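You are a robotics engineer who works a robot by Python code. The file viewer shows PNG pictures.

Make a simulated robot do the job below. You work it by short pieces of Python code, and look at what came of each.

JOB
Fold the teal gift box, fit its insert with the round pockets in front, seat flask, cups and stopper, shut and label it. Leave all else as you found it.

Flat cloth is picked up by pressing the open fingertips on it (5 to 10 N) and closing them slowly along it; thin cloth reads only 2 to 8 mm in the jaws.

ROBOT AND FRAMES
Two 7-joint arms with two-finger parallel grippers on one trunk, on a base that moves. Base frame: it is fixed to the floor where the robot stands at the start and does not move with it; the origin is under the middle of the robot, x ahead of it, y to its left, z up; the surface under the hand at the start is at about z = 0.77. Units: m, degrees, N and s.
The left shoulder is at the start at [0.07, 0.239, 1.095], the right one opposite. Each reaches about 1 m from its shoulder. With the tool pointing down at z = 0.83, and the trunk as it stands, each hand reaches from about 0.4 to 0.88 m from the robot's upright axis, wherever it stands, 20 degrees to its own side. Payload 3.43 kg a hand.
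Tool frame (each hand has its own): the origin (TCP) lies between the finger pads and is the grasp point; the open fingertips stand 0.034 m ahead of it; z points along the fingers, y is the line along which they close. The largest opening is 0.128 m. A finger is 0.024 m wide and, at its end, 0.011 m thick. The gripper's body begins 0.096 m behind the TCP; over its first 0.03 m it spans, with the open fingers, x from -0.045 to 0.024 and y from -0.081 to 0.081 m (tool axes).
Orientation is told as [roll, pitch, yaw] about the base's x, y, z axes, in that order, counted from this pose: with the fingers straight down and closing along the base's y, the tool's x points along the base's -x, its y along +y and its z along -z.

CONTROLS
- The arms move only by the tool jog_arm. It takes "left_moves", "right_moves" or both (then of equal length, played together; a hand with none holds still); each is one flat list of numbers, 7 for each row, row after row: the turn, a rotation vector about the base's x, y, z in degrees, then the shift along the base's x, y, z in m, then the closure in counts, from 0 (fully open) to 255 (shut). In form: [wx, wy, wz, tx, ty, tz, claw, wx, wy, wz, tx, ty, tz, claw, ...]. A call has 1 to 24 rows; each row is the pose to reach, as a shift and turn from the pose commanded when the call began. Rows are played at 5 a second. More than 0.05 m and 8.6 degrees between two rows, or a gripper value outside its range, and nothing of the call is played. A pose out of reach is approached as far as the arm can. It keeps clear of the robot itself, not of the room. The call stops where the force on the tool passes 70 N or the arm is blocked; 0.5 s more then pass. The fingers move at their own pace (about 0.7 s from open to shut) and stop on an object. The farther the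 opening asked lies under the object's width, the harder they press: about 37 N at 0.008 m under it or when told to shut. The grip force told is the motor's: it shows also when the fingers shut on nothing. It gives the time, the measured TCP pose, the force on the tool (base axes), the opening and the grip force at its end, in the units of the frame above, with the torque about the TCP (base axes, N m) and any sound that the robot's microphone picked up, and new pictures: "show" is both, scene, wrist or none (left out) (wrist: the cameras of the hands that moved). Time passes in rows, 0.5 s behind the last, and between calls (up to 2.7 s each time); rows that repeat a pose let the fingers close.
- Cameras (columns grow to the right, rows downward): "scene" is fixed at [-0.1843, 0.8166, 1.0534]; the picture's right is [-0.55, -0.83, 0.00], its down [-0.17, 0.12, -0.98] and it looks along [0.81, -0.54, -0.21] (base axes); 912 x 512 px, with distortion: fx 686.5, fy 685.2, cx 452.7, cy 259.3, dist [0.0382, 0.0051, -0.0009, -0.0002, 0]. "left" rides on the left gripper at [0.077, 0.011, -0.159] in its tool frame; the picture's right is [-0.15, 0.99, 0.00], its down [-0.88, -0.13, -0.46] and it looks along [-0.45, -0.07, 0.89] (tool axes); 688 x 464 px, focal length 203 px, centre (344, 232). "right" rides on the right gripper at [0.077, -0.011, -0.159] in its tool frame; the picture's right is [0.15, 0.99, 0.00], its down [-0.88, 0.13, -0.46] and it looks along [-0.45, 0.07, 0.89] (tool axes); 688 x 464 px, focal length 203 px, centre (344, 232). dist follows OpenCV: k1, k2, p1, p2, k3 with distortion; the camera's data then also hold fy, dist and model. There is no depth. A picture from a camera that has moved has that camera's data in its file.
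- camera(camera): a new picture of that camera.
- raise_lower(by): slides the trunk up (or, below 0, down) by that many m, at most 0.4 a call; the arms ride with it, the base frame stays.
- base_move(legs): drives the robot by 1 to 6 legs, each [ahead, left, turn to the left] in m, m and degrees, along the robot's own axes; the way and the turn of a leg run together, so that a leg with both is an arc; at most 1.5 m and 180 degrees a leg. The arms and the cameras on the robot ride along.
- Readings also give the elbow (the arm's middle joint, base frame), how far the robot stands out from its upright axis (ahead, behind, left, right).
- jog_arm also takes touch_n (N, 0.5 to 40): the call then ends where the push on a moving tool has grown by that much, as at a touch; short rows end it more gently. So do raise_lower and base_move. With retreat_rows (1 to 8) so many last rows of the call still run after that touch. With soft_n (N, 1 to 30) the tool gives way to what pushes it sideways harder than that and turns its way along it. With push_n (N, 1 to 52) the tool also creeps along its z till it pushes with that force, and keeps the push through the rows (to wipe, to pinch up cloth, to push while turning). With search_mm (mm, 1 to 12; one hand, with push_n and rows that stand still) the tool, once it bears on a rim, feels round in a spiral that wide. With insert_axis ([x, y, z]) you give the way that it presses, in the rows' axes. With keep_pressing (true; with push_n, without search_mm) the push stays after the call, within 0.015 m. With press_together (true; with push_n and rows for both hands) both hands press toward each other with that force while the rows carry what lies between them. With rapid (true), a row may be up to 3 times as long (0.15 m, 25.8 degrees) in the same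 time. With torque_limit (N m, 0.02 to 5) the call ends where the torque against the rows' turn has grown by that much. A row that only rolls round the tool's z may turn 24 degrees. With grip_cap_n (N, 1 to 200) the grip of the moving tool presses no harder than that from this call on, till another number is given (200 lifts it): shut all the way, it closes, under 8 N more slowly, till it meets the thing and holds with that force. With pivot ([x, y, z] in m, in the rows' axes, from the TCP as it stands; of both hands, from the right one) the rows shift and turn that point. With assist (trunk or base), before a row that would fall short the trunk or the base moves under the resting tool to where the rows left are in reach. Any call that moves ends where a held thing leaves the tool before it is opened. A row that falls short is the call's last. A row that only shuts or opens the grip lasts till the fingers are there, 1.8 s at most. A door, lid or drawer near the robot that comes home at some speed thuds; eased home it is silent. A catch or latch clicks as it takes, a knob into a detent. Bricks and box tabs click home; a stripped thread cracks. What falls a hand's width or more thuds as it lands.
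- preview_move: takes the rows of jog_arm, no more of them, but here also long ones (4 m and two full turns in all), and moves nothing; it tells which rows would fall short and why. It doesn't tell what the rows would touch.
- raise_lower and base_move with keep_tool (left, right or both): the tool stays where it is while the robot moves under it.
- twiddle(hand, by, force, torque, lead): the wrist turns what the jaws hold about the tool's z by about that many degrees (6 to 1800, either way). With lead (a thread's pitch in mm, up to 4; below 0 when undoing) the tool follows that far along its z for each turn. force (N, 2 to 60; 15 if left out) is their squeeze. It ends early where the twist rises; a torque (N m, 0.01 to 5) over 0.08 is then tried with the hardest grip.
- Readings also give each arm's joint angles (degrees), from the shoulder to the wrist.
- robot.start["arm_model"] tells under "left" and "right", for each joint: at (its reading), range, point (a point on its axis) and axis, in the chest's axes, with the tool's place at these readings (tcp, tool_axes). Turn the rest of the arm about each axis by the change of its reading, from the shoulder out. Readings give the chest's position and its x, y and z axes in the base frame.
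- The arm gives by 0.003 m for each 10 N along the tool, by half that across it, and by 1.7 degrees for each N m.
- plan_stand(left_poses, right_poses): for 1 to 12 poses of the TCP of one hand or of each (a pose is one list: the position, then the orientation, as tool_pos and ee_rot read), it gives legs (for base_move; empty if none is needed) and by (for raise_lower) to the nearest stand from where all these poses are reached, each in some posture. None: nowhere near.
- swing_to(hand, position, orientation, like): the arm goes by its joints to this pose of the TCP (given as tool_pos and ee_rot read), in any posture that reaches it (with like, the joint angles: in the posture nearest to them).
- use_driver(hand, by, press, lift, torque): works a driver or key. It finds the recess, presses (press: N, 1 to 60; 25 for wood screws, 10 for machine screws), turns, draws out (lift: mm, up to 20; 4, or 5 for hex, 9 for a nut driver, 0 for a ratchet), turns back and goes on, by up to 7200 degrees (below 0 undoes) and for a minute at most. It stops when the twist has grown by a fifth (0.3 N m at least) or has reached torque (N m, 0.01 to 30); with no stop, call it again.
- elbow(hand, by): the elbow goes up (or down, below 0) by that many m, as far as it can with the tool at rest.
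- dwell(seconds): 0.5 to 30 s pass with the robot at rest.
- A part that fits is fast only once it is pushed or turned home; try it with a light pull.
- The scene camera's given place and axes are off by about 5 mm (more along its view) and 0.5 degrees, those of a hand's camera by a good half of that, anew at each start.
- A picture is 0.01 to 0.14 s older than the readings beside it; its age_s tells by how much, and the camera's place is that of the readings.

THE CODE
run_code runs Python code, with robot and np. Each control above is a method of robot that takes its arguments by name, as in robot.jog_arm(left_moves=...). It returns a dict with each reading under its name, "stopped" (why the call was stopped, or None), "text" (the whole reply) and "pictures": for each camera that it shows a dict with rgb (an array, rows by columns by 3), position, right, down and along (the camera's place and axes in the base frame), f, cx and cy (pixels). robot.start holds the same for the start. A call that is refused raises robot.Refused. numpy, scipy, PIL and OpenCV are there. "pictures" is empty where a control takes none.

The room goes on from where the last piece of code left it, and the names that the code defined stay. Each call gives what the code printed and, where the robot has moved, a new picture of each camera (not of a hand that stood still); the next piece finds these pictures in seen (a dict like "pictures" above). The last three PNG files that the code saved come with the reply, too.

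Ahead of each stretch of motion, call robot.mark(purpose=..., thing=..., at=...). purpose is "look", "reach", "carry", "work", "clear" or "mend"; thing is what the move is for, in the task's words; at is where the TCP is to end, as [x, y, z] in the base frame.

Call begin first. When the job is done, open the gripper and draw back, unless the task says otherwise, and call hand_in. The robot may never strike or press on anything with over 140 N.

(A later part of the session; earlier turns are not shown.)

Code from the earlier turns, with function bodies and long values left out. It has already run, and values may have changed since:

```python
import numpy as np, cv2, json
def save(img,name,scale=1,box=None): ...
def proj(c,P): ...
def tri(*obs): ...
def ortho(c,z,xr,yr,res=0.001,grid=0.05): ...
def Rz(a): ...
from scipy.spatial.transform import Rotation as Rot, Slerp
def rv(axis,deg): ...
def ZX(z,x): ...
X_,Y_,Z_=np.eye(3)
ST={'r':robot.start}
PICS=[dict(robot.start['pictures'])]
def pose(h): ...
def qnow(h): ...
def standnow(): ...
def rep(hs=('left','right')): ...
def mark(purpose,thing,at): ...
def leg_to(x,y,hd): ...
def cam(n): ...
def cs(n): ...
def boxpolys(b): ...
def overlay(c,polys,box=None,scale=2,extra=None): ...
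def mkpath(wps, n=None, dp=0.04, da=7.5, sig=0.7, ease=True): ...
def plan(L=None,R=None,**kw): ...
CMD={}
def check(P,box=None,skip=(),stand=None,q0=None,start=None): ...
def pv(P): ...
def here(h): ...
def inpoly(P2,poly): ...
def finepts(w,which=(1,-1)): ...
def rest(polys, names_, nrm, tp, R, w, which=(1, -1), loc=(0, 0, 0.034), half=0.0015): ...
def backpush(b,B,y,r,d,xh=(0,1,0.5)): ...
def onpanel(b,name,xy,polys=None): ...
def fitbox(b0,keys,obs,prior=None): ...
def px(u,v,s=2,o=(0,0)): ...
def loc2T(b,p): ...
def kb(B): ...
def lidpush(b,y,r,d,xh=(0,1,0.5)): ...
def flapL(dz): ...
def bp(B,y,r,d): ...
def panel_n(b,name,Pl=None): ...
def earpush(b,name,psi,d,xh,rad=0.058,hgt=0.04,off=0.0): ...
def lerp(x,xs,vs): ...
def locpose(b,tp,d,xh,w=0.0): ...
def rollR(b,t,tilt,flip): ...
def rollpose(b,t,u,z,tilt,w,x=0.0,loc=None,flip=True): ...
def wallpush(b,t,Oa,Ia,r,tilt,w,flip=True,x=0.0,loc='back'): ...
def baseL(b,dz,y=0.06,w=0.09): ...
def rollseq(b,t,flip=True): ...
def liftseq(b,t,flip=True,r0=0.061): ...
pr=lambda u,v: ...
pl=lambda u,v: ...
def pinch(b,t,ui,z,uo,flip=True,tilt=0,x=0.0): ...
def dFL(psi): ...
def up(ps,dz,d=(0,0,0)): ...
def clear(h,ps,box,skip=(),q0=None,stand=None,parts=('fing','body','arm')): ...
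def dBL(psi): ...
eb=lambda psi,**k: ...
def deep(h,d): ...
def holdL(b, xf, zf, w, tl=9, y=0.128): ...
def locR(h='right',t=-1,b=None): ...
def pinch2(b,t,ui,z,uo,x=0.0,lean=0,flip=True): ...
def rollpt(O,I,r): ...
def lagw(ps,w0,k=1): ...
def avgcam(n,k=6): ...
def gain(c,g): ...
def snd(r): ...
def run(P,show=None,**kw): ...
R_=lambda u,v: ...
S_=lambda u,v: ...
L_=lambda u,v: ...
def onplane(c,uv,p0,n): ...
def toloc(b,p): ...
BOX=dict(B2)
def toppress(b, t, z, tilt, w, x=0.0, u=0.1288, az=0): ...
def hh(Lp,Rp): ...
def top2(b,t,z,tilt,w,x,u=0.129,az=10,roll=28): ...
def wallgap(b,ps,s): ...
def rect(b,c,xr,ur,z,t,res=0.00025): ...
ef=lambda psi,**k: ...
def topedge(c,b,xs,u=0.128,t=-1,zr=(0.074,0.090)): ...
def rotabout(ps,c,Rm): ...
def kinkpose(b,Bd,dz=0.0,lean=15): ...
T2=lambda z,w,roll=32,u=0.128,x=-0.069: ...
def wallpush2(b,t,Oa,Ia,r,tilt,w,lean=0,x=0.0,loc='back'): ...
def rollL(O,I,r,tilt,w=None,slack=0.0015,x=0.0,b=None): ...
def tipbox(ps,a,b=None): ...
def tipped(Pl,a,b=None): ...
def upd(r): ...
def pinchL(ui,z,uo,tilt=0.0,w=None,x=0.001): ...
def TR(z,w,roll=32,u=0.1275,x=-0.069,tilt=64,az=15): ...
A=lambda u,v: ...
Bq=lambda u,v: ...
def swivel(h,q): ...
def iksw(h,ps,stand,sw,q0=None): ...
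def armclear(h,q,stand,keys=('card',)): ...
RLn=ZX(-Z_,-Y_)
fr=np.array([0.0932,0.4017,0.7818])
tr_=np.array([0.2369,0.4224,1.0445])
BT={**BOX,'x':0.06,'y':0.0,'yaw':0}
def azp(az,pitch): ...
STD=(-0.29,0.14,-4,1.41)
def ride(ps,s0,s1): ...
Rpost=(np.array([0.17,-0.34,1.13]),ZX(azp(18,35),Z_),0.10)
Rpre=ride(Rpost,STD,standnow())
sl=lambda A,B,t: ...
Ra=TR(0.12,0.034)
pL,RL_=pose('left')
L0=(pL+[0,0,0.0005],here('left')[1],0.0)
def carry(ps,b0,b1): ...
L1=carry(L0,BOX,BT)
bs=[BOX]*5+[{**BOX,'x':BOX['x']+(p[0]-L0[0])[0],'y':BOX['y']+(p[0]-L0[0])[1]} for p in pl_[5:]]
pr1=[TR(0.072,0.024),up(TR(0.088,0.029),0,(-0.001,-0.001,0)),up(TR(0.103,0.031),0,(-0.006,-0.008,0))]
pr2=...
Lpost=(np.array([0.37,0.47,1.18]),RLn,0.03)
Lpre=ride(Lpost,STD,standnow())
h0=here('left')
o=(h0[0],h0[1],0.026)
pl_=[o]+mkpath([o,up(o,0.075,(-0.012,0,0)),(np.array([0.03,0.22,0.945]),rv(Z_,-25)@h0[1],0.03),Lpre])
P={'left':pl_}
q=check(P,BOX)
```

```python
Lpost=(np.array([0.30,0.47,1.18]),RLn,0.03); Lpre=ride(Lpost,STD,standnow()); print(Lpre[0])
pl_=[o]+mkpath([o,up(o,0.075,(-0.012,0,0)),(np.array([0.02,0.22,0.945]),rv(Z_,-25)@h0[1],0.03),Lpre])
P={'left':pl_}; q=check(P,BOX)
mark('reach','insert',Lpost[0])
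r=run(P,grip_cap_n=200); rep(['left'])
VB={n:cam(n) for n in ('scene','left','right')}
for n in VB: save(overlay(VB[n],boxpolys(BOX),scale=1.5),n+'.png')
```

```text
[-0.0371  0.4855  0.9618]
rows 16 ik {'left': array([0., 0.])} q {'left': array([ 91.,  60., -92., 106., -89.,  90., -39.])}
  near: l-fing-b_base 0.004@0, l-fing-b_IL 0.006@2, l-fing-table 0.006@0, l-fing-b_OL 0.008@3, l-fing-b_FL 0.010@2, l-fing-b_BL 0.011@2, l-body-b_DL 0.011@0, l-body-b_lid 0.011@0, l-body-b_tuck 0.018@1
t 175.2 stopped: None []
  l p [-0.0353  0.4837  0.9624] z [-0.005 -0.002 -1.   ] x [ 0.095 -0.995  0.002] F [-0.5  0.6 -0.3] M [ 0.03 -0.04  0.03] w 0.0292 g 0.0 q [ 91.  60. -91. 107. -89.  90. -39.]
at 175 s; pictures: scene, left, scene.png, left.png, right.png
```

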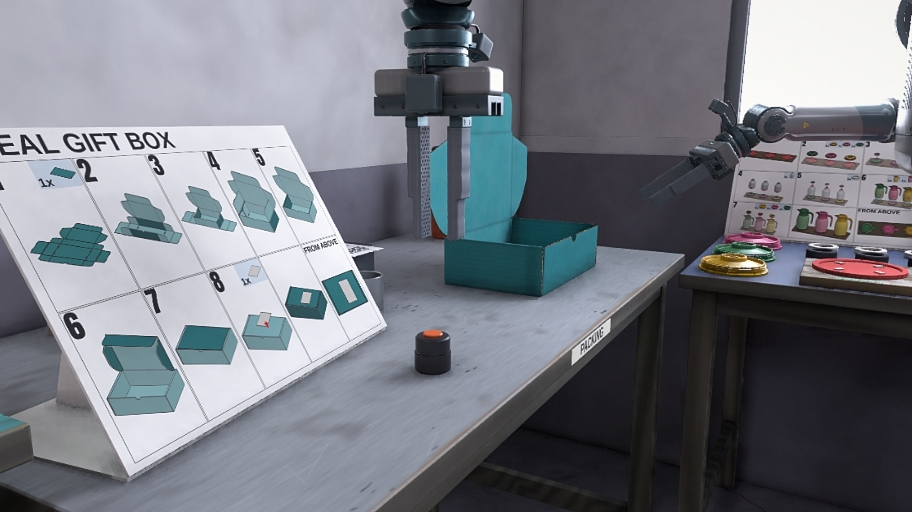

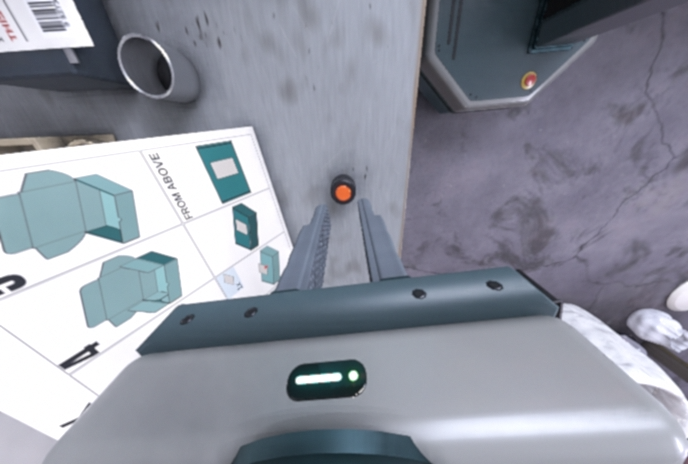

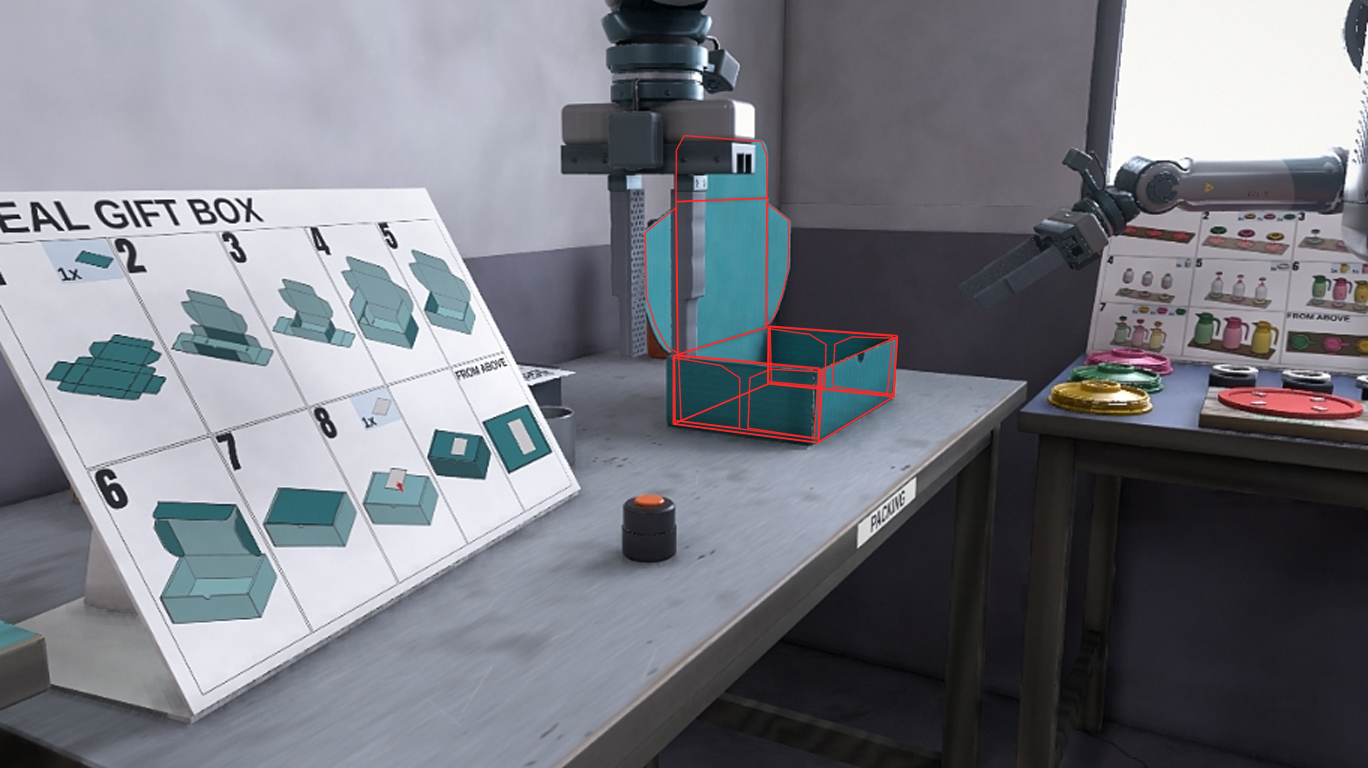

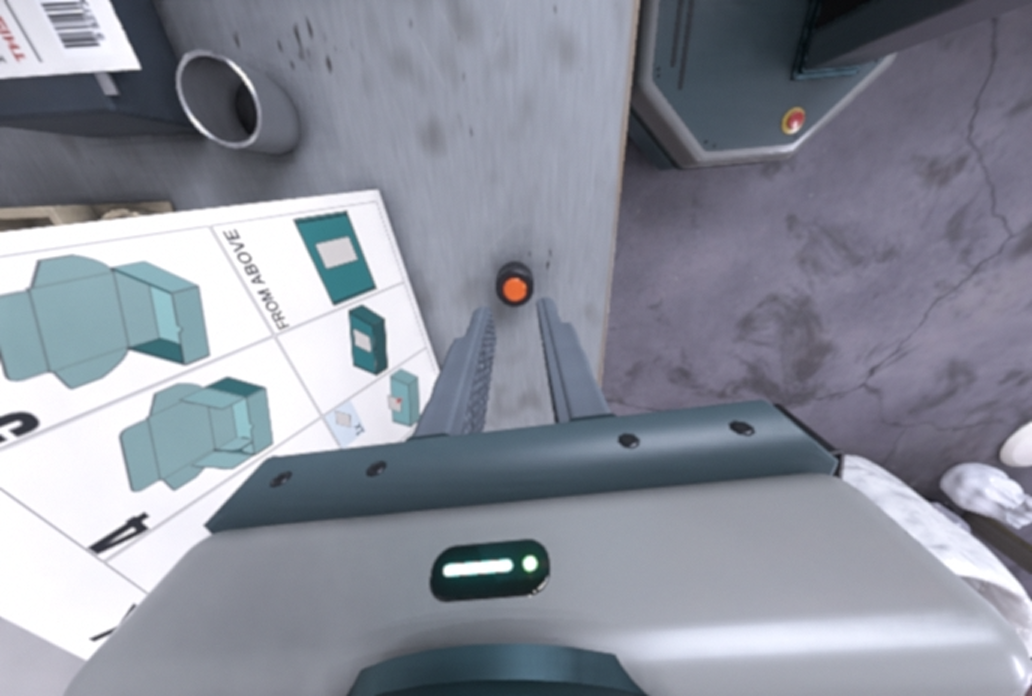

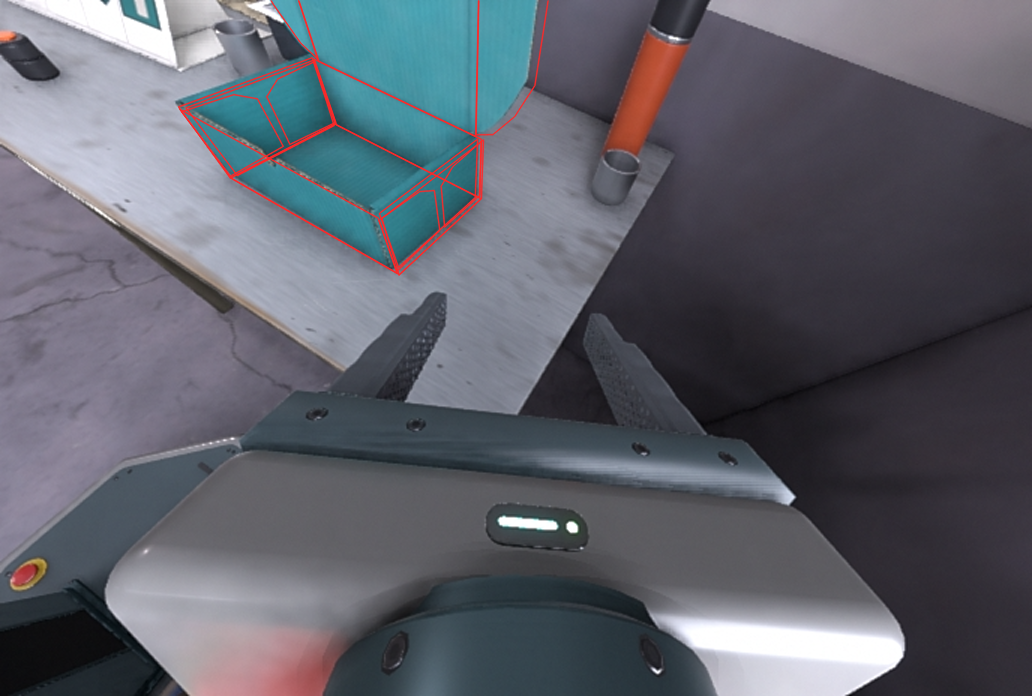

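```python
VB={n:avgcam(n,4) for n in ('scene','left','right')}
mark('reach','insert',Lpost[0])
r=upd(robot.raise_lower(by=float(STD[3]-standnow()[3]))); CMD.clear(); print(r['stopped'],standnow())
VU={n:avgcam(n,4) for n in ('left','right')}
lg=leg_to(*STD[:3]); print(lg)
r=upd(robot.base_move(legs=[lg])); CMD.clear(); print(r['stopped'],standnow()); rep(); print(r['text'][-400:])
VD={n:avgcam(n,4) for n in ('scene','left','right')}
```

```text
None (np.float64(-0.592007005181969), np.float64(0.10351883111188506), np.float64(1.4600000000000009), np.float64(1.4095))
[0.3054393119296081, 0.04578398129110633, -5.460000000000001]
None (np.float64(-0.2913284074148338), np.float64(0.14051722087129662), np.float64(-4.039999999999999), np.float64(1.4096))
t 181.0 stopped: None []
  l p [0.2969 0.4693 1.1839] z [-0.002 -0.    -1.   ] x [ 0.006 -1.    -0.   ] F [ 0.  -0.6  0.3] M [0.   0.   0.01] w 0.0292 g 0.1 q [ 92.  60. -91. 107. -89.  90. -38.]
  r p [ 0.1615 -0.3207  1.1323] z [ 0.776  0.278 -0.566] x [0.527 0.208 0.824] F [-0.1 -0.3  0. ] M [ 0.    0.02 -0.01] w 0.0974 g 0.0 q [ -41.   68.   27.  131. -120.   34.    8.]
dth: 0.0974
right_grasp_force: 0.0
right_joint angles: [-40.6, 68.4, 27.3, 131.3, -120.2, 34.4, 8.5]
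right_elbow: [0.6299, -0.6014, 1.2801]
trunk travel left (down, up): [-0.89, 0.05]
robot x, y, heading: [0.3752, -0.0098, 23.7]
stands out: [0.632, 0.299, 0.668, 0.728]
chest position: [0.3763, -0.0104, 1.4096]
chest axes: [[0.916, 0.4011, -0.0009], [-0.4011, 0.916, 0.0008], [0.0011, -0.0003, 1.0]]
at 181 s; pictures: scene, right, left
```

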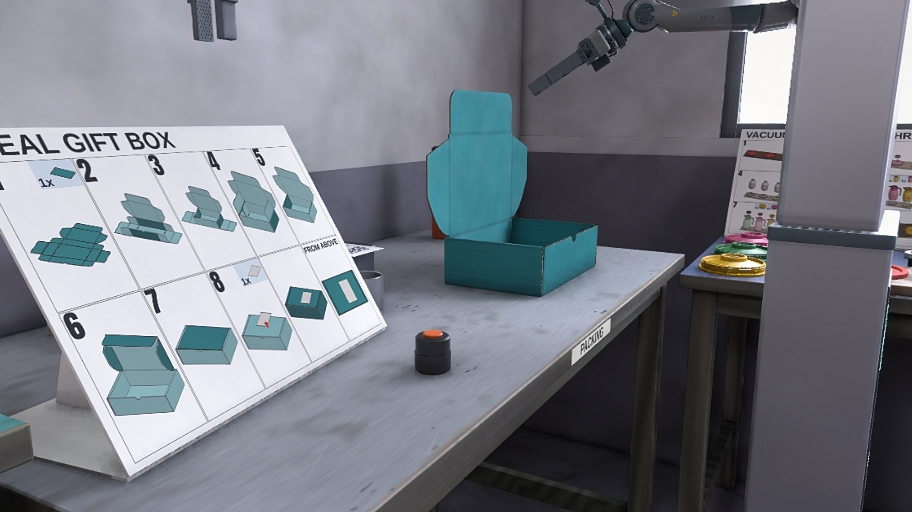

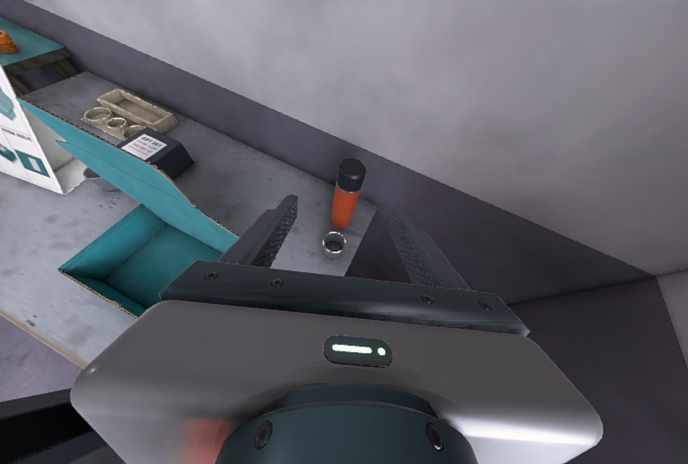

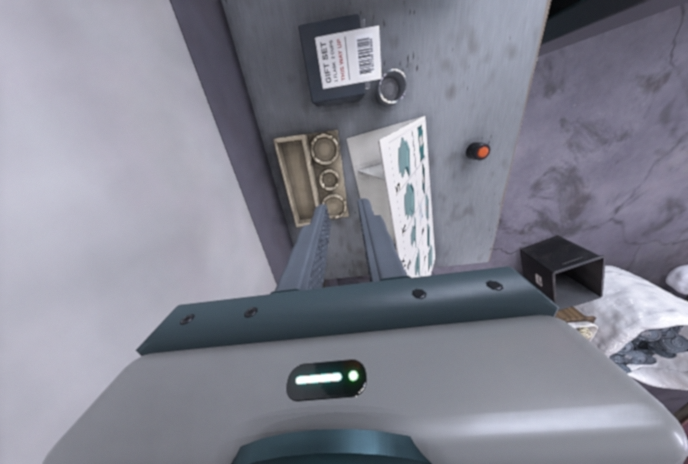

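```python
VD={n:avgcam(n,8) for n in ('scene','left','right')}
l=VD['left']
print(proj(l,fr),proj(l,tr_))
save(ortho(l,0.8135,(0.25,0.53),(0.36,0.68),0.0003,0.02),'a.png')
save(ortho(l,0.781,(0.05,0.53),(0.18,0.70),0.0005,0.05),'b.png')
save(VD['right']['rgb'],'c.png',7,(60,70,210,200))
```

```text
[423.0936 118.2749] [382.664  145.3351]
at 181 s; pictures: a.png, b.png, c.png
```

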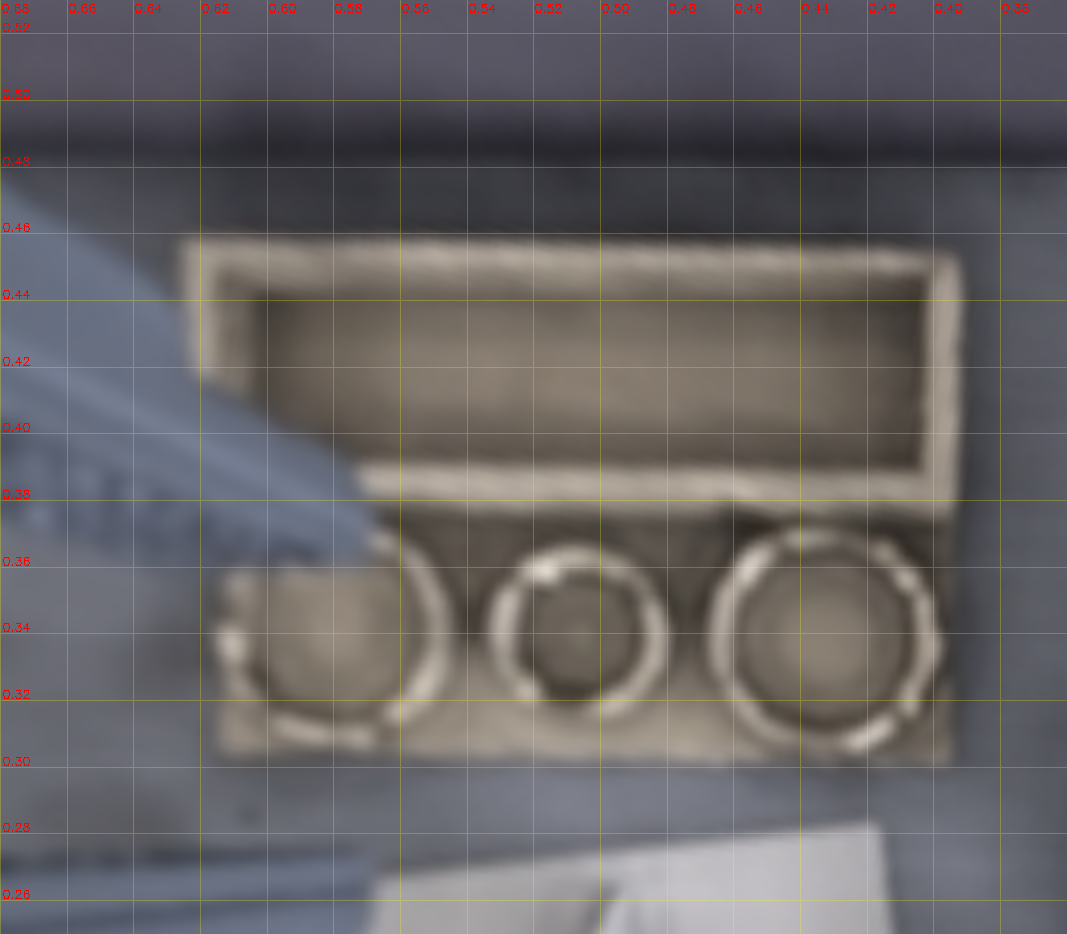

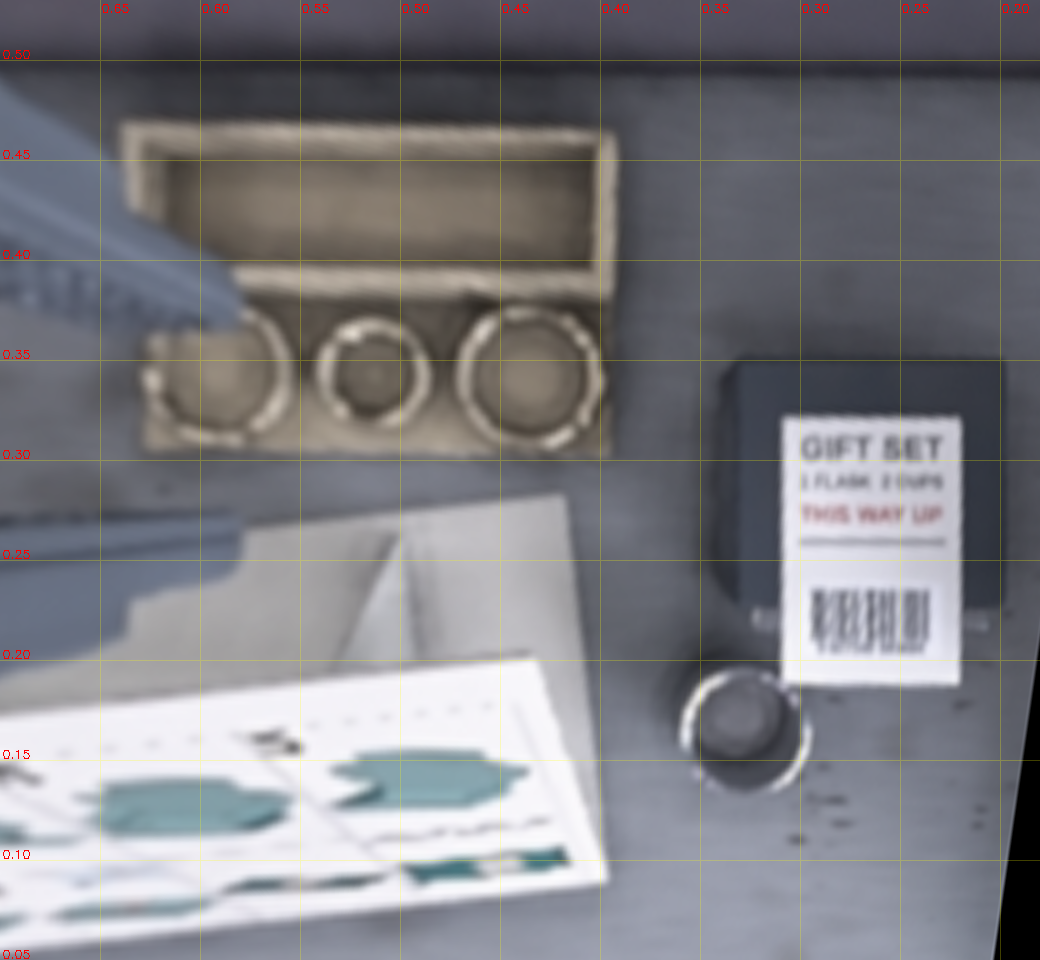

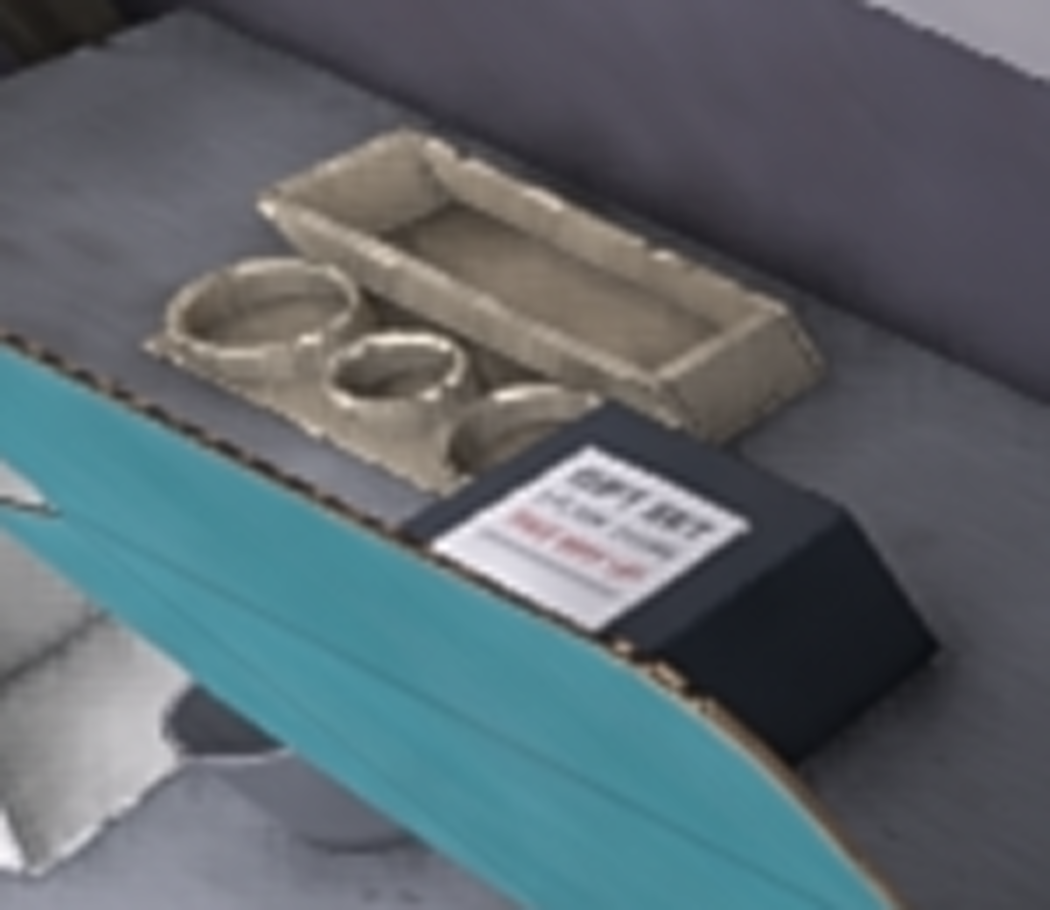

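```python
def fingerpolys(h):
    p,R=pose(h); w=ST['r'][h+'_gripper_width']; o={}
    for s_ in (1,-1):
        o['t%d'%s_]=np.array([[-.012,s_*w/2,.034],[.012,s_*w/2,.034],[.012,s_*(w/2+.011),.034],[-.012,s_*(w/2+.011),.034]])@R.T+p
        o['p%d'%s_]=np.array([[-.012,s_*w/2,.034],[.012,s_*w/2,.034],[.012,s_*(w/2),-.09],[-.012,s_*(w/2),-.09]])@R.T+p
    return o
save(overlay(VD['scene'],fingerpolys('left'),(170,0,270,60),8),'a.png'); save(overlay(VD['scene'],fingerpolys('right'),(510,30,610,110),8),'b.png')
Rv=VD['right']; Cq=lambda u,v:px(u,v,7,(60,70))
def fromortho(c,u,v,z,xr,yr,res): return proj(c,np.array([xr[1]-v*res,yr[1]-u*res,z]))
Oq=lambda u,v:fromortho(l,u,v,0.8135,(0.25,0.53),(0.36,0.68),0.0003)
Oq2=lambda u,v:fromortho(l,u,v,0.781,(0.05,0.53),(0.18,0.70),0.0005)
for nm,a,b in [('BLtop',Oq(182,240),Cq(405,128)),('BRtop',Oq(960,255),Cq(785,303)),('FRtop',Oq(955,515),Cq(660,385)),('FLplate',Oq(220,752),Cq(145,346)),('ringL',Oq(332,634),Cq(262,308)),('ringM',Oq(579,631),Cq(397,370)),
  ('labBL',Oq2(783,418),Cq(590,447)),('labBR',Oq2(962,417),Cq(750,524)),('dispBR',Oq2(1006,358),Cq(850,507)),('cardfoot',Oq2(608,881),Cq(25,876))]:
    print(nm,tri((l,*a),(Rv,*b)))
```

```text
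BLtop (array([0.4594, 0.6291, 0.8055]), [array([ 0.4, -0. ]), array([ 0.3, -0.2])])
BRtop (array([0.4524, 0.3923, 0.813 ]), [array([0.5, 0.1]), array([ 0.3, -0.2])])
FRtop (array([0.3788, 0.3926, 0.8113]), [array([-1.3, -0.2]), array([-0.9,  0.5])])
FLplate (array([0.3059, 0.6293, 0.7765]), [array([-0.1, -0. ]), array([-0.1,  0. ])])
ringL (array([0.3418, 0.5881, 0.7917]), [array([ 0.1, -0. ]), array([ 0.1, -0. ])])
ringM (array([0.3424, 0.5108, 0.7927]), [array([0.2, 0. ]), array([ 0.2, -0.1])])
labBL (array([0.3156, 0.3199, 0.8537]), [array([0.5, 0.1]), array([ 0.3, -0.2])])
labBR (array([0.3154, 0.2425, 0.8543]), [array([0.9, 0.2]), array([ 0.5, -0.3])])
dispBR (array([0.3418, 0.2227, 0.853 ]), [array([0.5, 0.2]), array([ 0.3, -0.2])])
cardfoot (array([0.0906, 0.3959, 0.7832]), [array([-0.1, -0. ]), array([-0.1,  0. ])])
at 181 s; pictures: a.png, b.png
```

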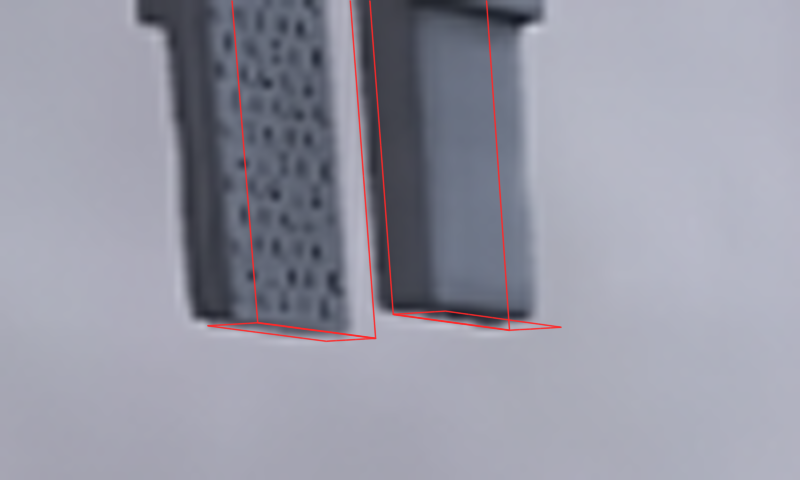

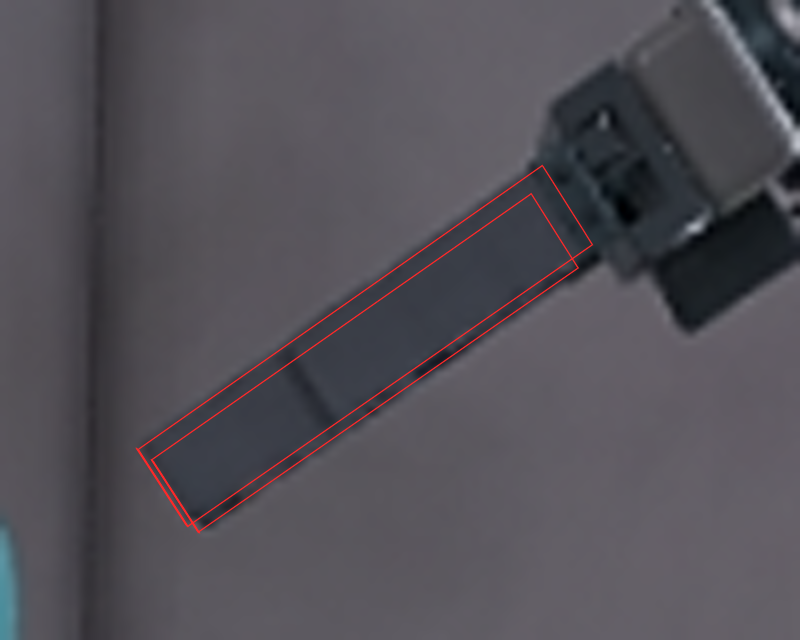

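```python
Rins=rv(Z_,-1.2)@RLn
G=(np.array([0.3845,0.508,0.8315]),Rins,0.024)
P=plan(L=[(np.array([0.365,0.50,1.12]),Rins,0.026),up(G,0.16),up(G,0.05)])
q=check(P,BOX); print(swivel('left',q['left'])); pv(P)
mark('reach','insert',G[0])
r=run(P); rep(['left']); print(swivel('left',qnow('left')),armclear('left',qnow('left'),standnow()))
l=avgcam('left',6); V1=l
save(ortho(l,0.811,(0.27,0.52),(0.36,0.66),0.0003,0.02),'a.png')
```

```text
rows 10 ik {'left': array([0., 0.])} q {'left': array([ 67.,  44., -97.,  67., -97.,  62., -61.])}
  near: l-body-wall 0.025@9
(np.float64(12.497115122892433), np.float64(0.6754672273265597), np.float64(0.18083608214800626))
every row is in reach
t 183.5 stopped: None []
  l p [0.3868 0.5076 0.8793] z [-0.    -0.002 -1.   ] x [-0.022 -1.     0.002] F [-0.5 -0.4  0.3] M [-0.02  0.01 -0.01] w 0.0238 g 0.0 q [ 66.  45. -96.  68. -98.  63. -61.]
(np.float64(11.654261644385349), np.float64(0.6713279193277986), np.float64(0.18455906805223735)) 0.09835718559800709
at 184 s; pictures: scene, left, a.png
```

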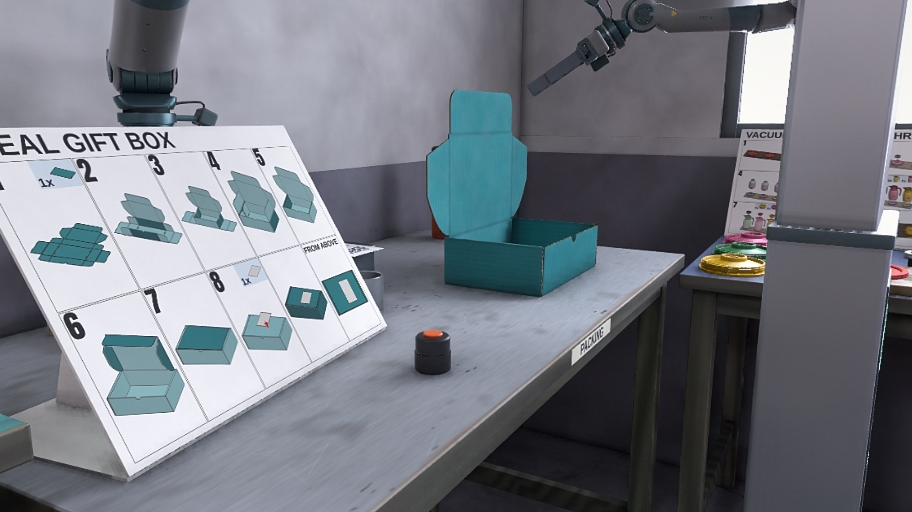

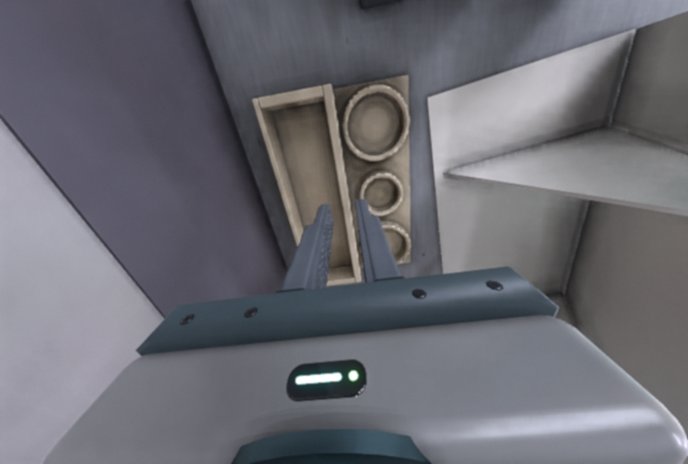

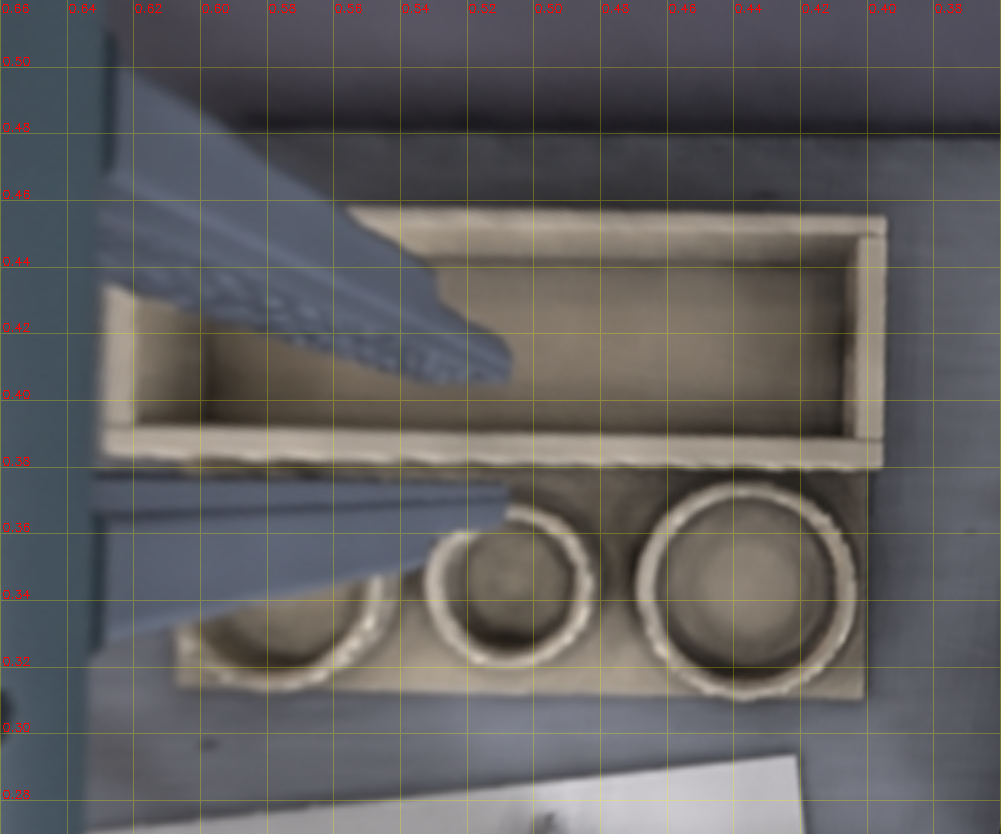

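```python
O1=lambda u,v:fromortho(V1,u,v,0.811,(0.27,0.52),(0.36,0.66),0.0003)
l0=VD['left']; Oq=lambda u,v:fromortho(l0,u,v,0.8135,(0.25,0.53),(0.36,0.68),0.0003)
for nm,obs in [('BRtop',[(V1,*O1(886,217)),(l0,*Oq(960,253)),(Rv,*Cq(785,303))]),('FRtop',[(V1,*O1(882,468)),(l0,*Oq(955,515)),(Rv,*Cq(660,388))]),('FLtop',[(V1,*O1(103,456)),(Rv,*Cq(257,208))]),
  ('FLplate',[(V1,*O1(176,686)),(l0,*Oq(220,752)),(Rv,*Cq(145,346))]),('FRplate',[(V1,*O1(864,699)),(l0,*Oq(952,765))]),
  ('ringM',[(V1,*O1(509,586)),(l0,*Oq(579,631)),(Rv,*Cq(397,370))]),('ringR',[(V1,*O1(747,591)),(l0,*Oq(824,638))]),('ringL',[(V1,*O1(277,583)),(l0,*Oq(332,634)),(Rv,*Cq(262,308))])]:
    print(nm,tri(*obs))
save(ortho(V1,0.797,(0.28,0.48),(0.38,0.64),0.00025,0.02),'a.png'); save(ortho(V1,0.782,(0.28,0.51),(0.38,0.64),0.00025,0.02),'b.png')
```

```text
BRtop (array([0.4537, 0.3935, 0.8121]), [array([ 0.5, -1.4]), array([0.6, 0.6]), array([ 0.5, -0.3])])
FRtop (array([0.3792, 0.394 , 0.809 ]), [array([ 0.3, -1.6]), array([-1.2,  0.4]), array([-0.7,  0.5])])
FLtop (array([0.3846, 0.6399, 0.7977]), [array([-0.6, -0.3]), array([-0.5, -0.1])])
FLplate (array([0.3058, 0.6305, 0.7771]), [array([-0.5, -1.4]), array([0. , 0.4]), array([-0.6, -0.3])])
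FRplate (array([0.3012, 0.3951, 0.7775]), [array([-0.4, -0.8]), array([0.2, 0.3])])
ringM (array([0.3423, 0.5119, 0.7926]), [array([-0.5, -1. ]), array([0.3, 0.4]), array([-0.1, -0.1])])
ringR (array([0.3404, 0.4352, 0.793 ]), [array([-0.3, -0.9]), array([0.1, 0.4])])
ringL (array([0.3421, 0.5888, 0.7914]), [array([ 0.3, -0.4]), array([0. , 0.2]), array([ 0.1, -0.1])])
at 184 s; pictures: a.png, b.png
```

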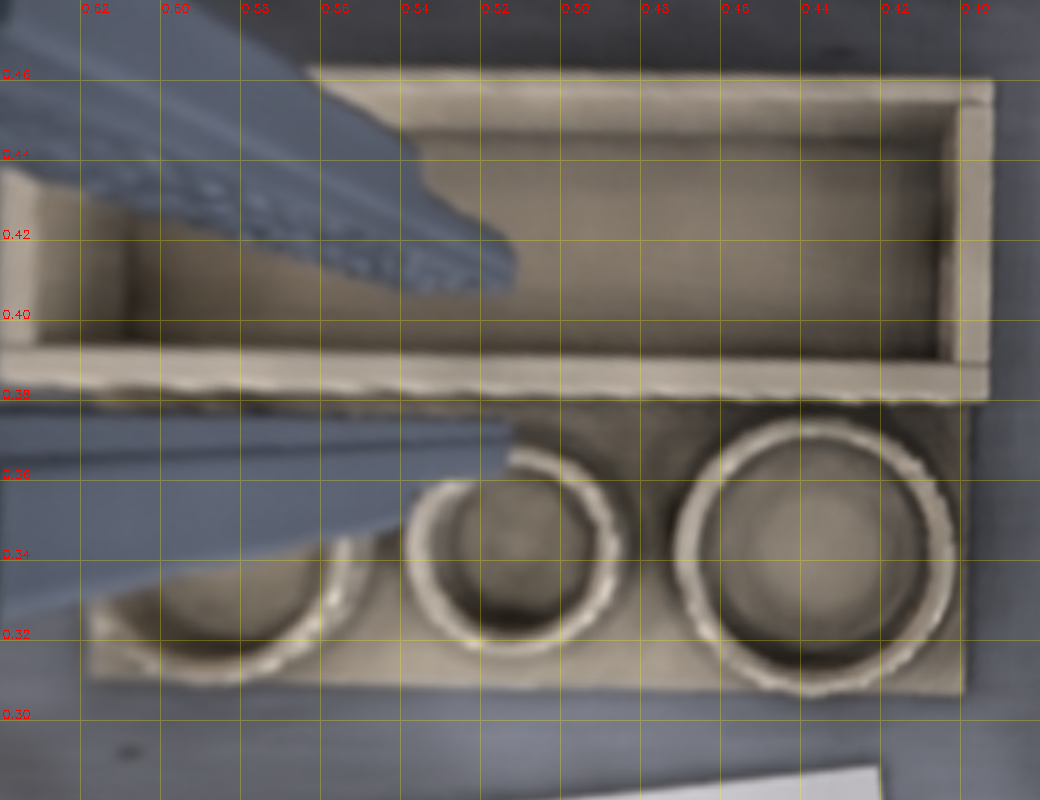

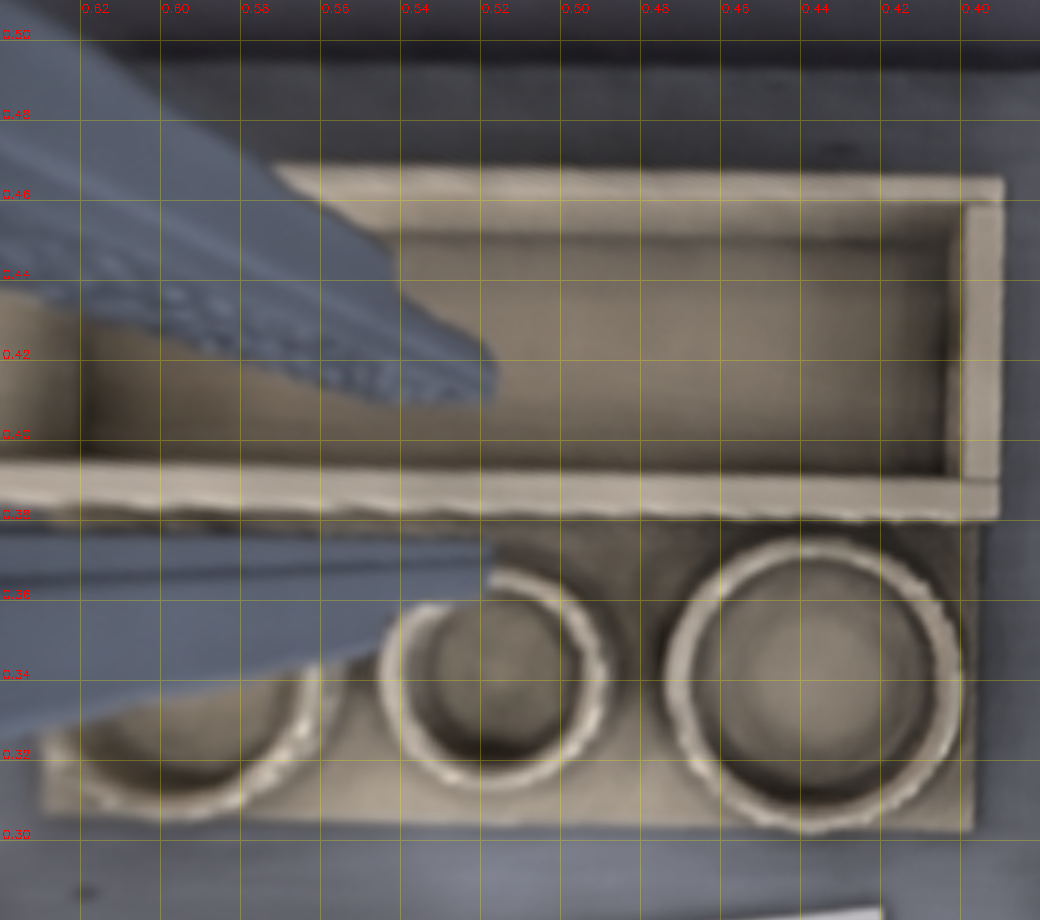

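```python
CMD.clear()
INS0=dict(x=0.3808,y=0.5128,yaw=-1.05)
Rins=rv(Z_,-1.05)@RLn
G=(np.array([0.3865,0.5128,0.8322]),Rins,0.022)
pl_=mkpath([here('left'),up(G,0.02),G],n=4)+[(G[0],Rins,0.0)]
mark('reach','insert',G[0])
r=run({'left':pl_}); rep(['left'])
GP=pose('left'); l=avgcam('left',3)
save(ortho(l,0.811,(0.27,0.52),(0.36,0.66),0.0003,0.02),'a.png')
```

```text
t 185.2 stopped: None []
  l p [0.3856 0.5121 0.8342] z [-0.005  0.    -1.   ] x [-0.015 -1.     0.   ] F [0.7 1.3 0.3] M [-0.03 -0.01 -0.02] w 0.0073 g 36.7 q [ 62.  42. -96.  61. -97.  59. -64.]
at 185 s; pictures: scene, left, a.png
```

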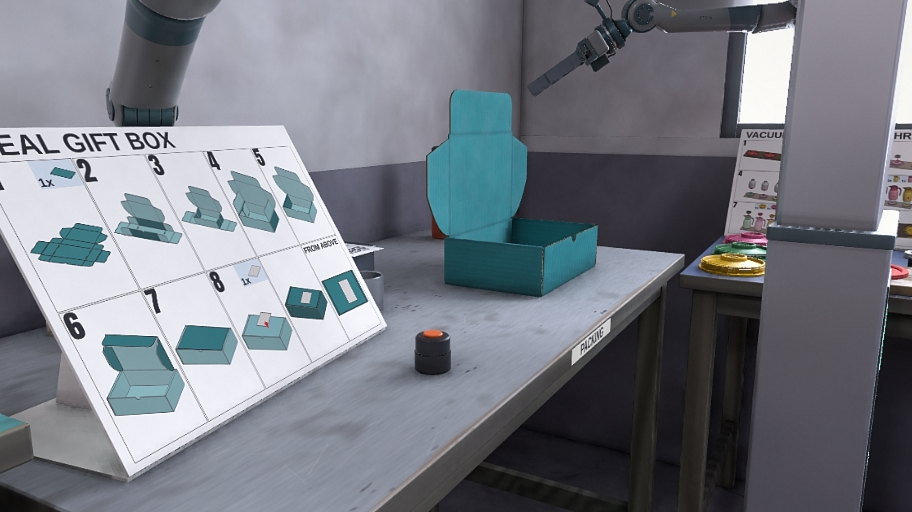

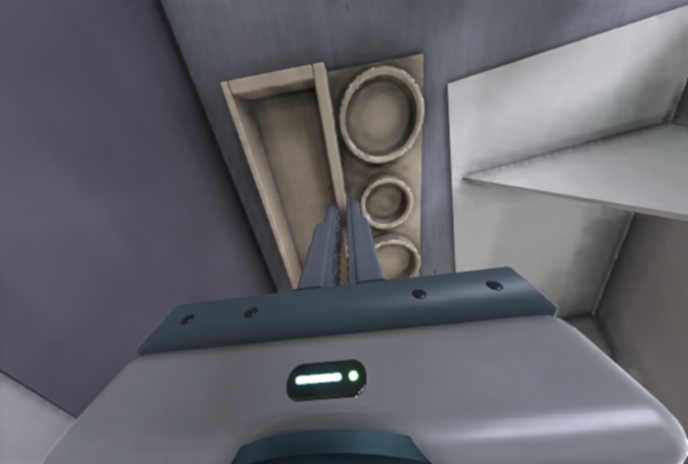

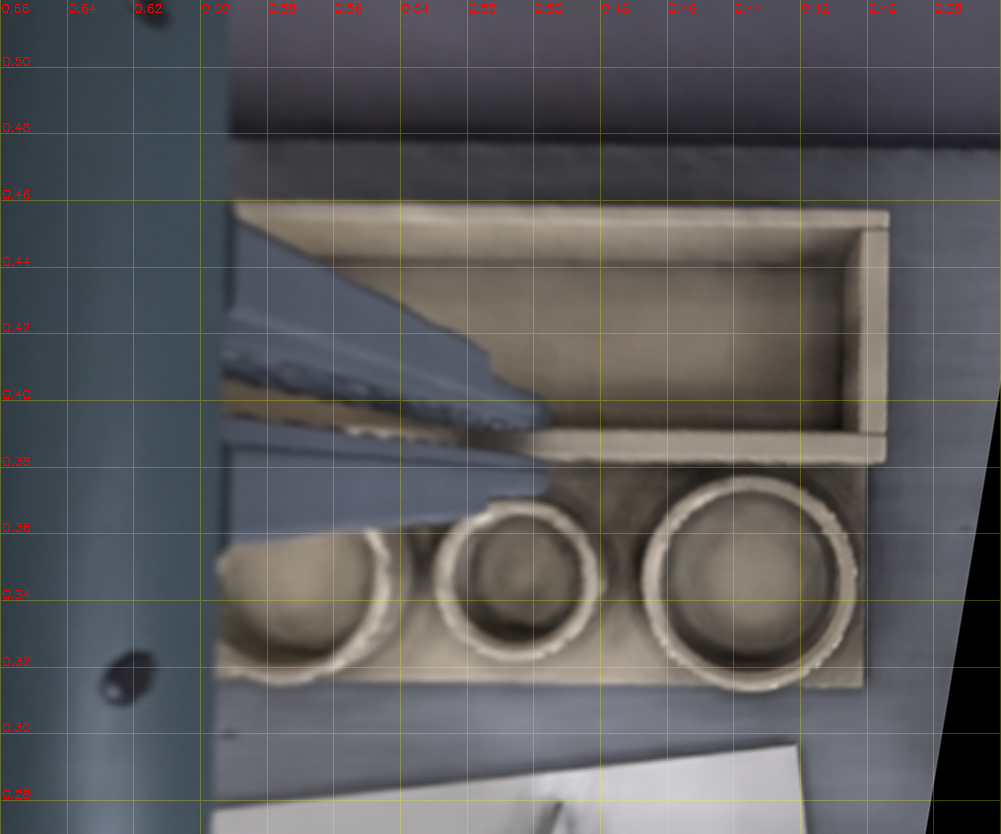

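```python
s=VD['scene']; save(overlay(s,{},(420,200,610,305),6),'a.png'); save(overlay(VB['right'],{},(110,0,370,195),4),'b.png'); save(overlay(VU['right'],{},None,2),'c.png')
```

```text
at 185 s; pictures: a.png, b.png, c.png
```

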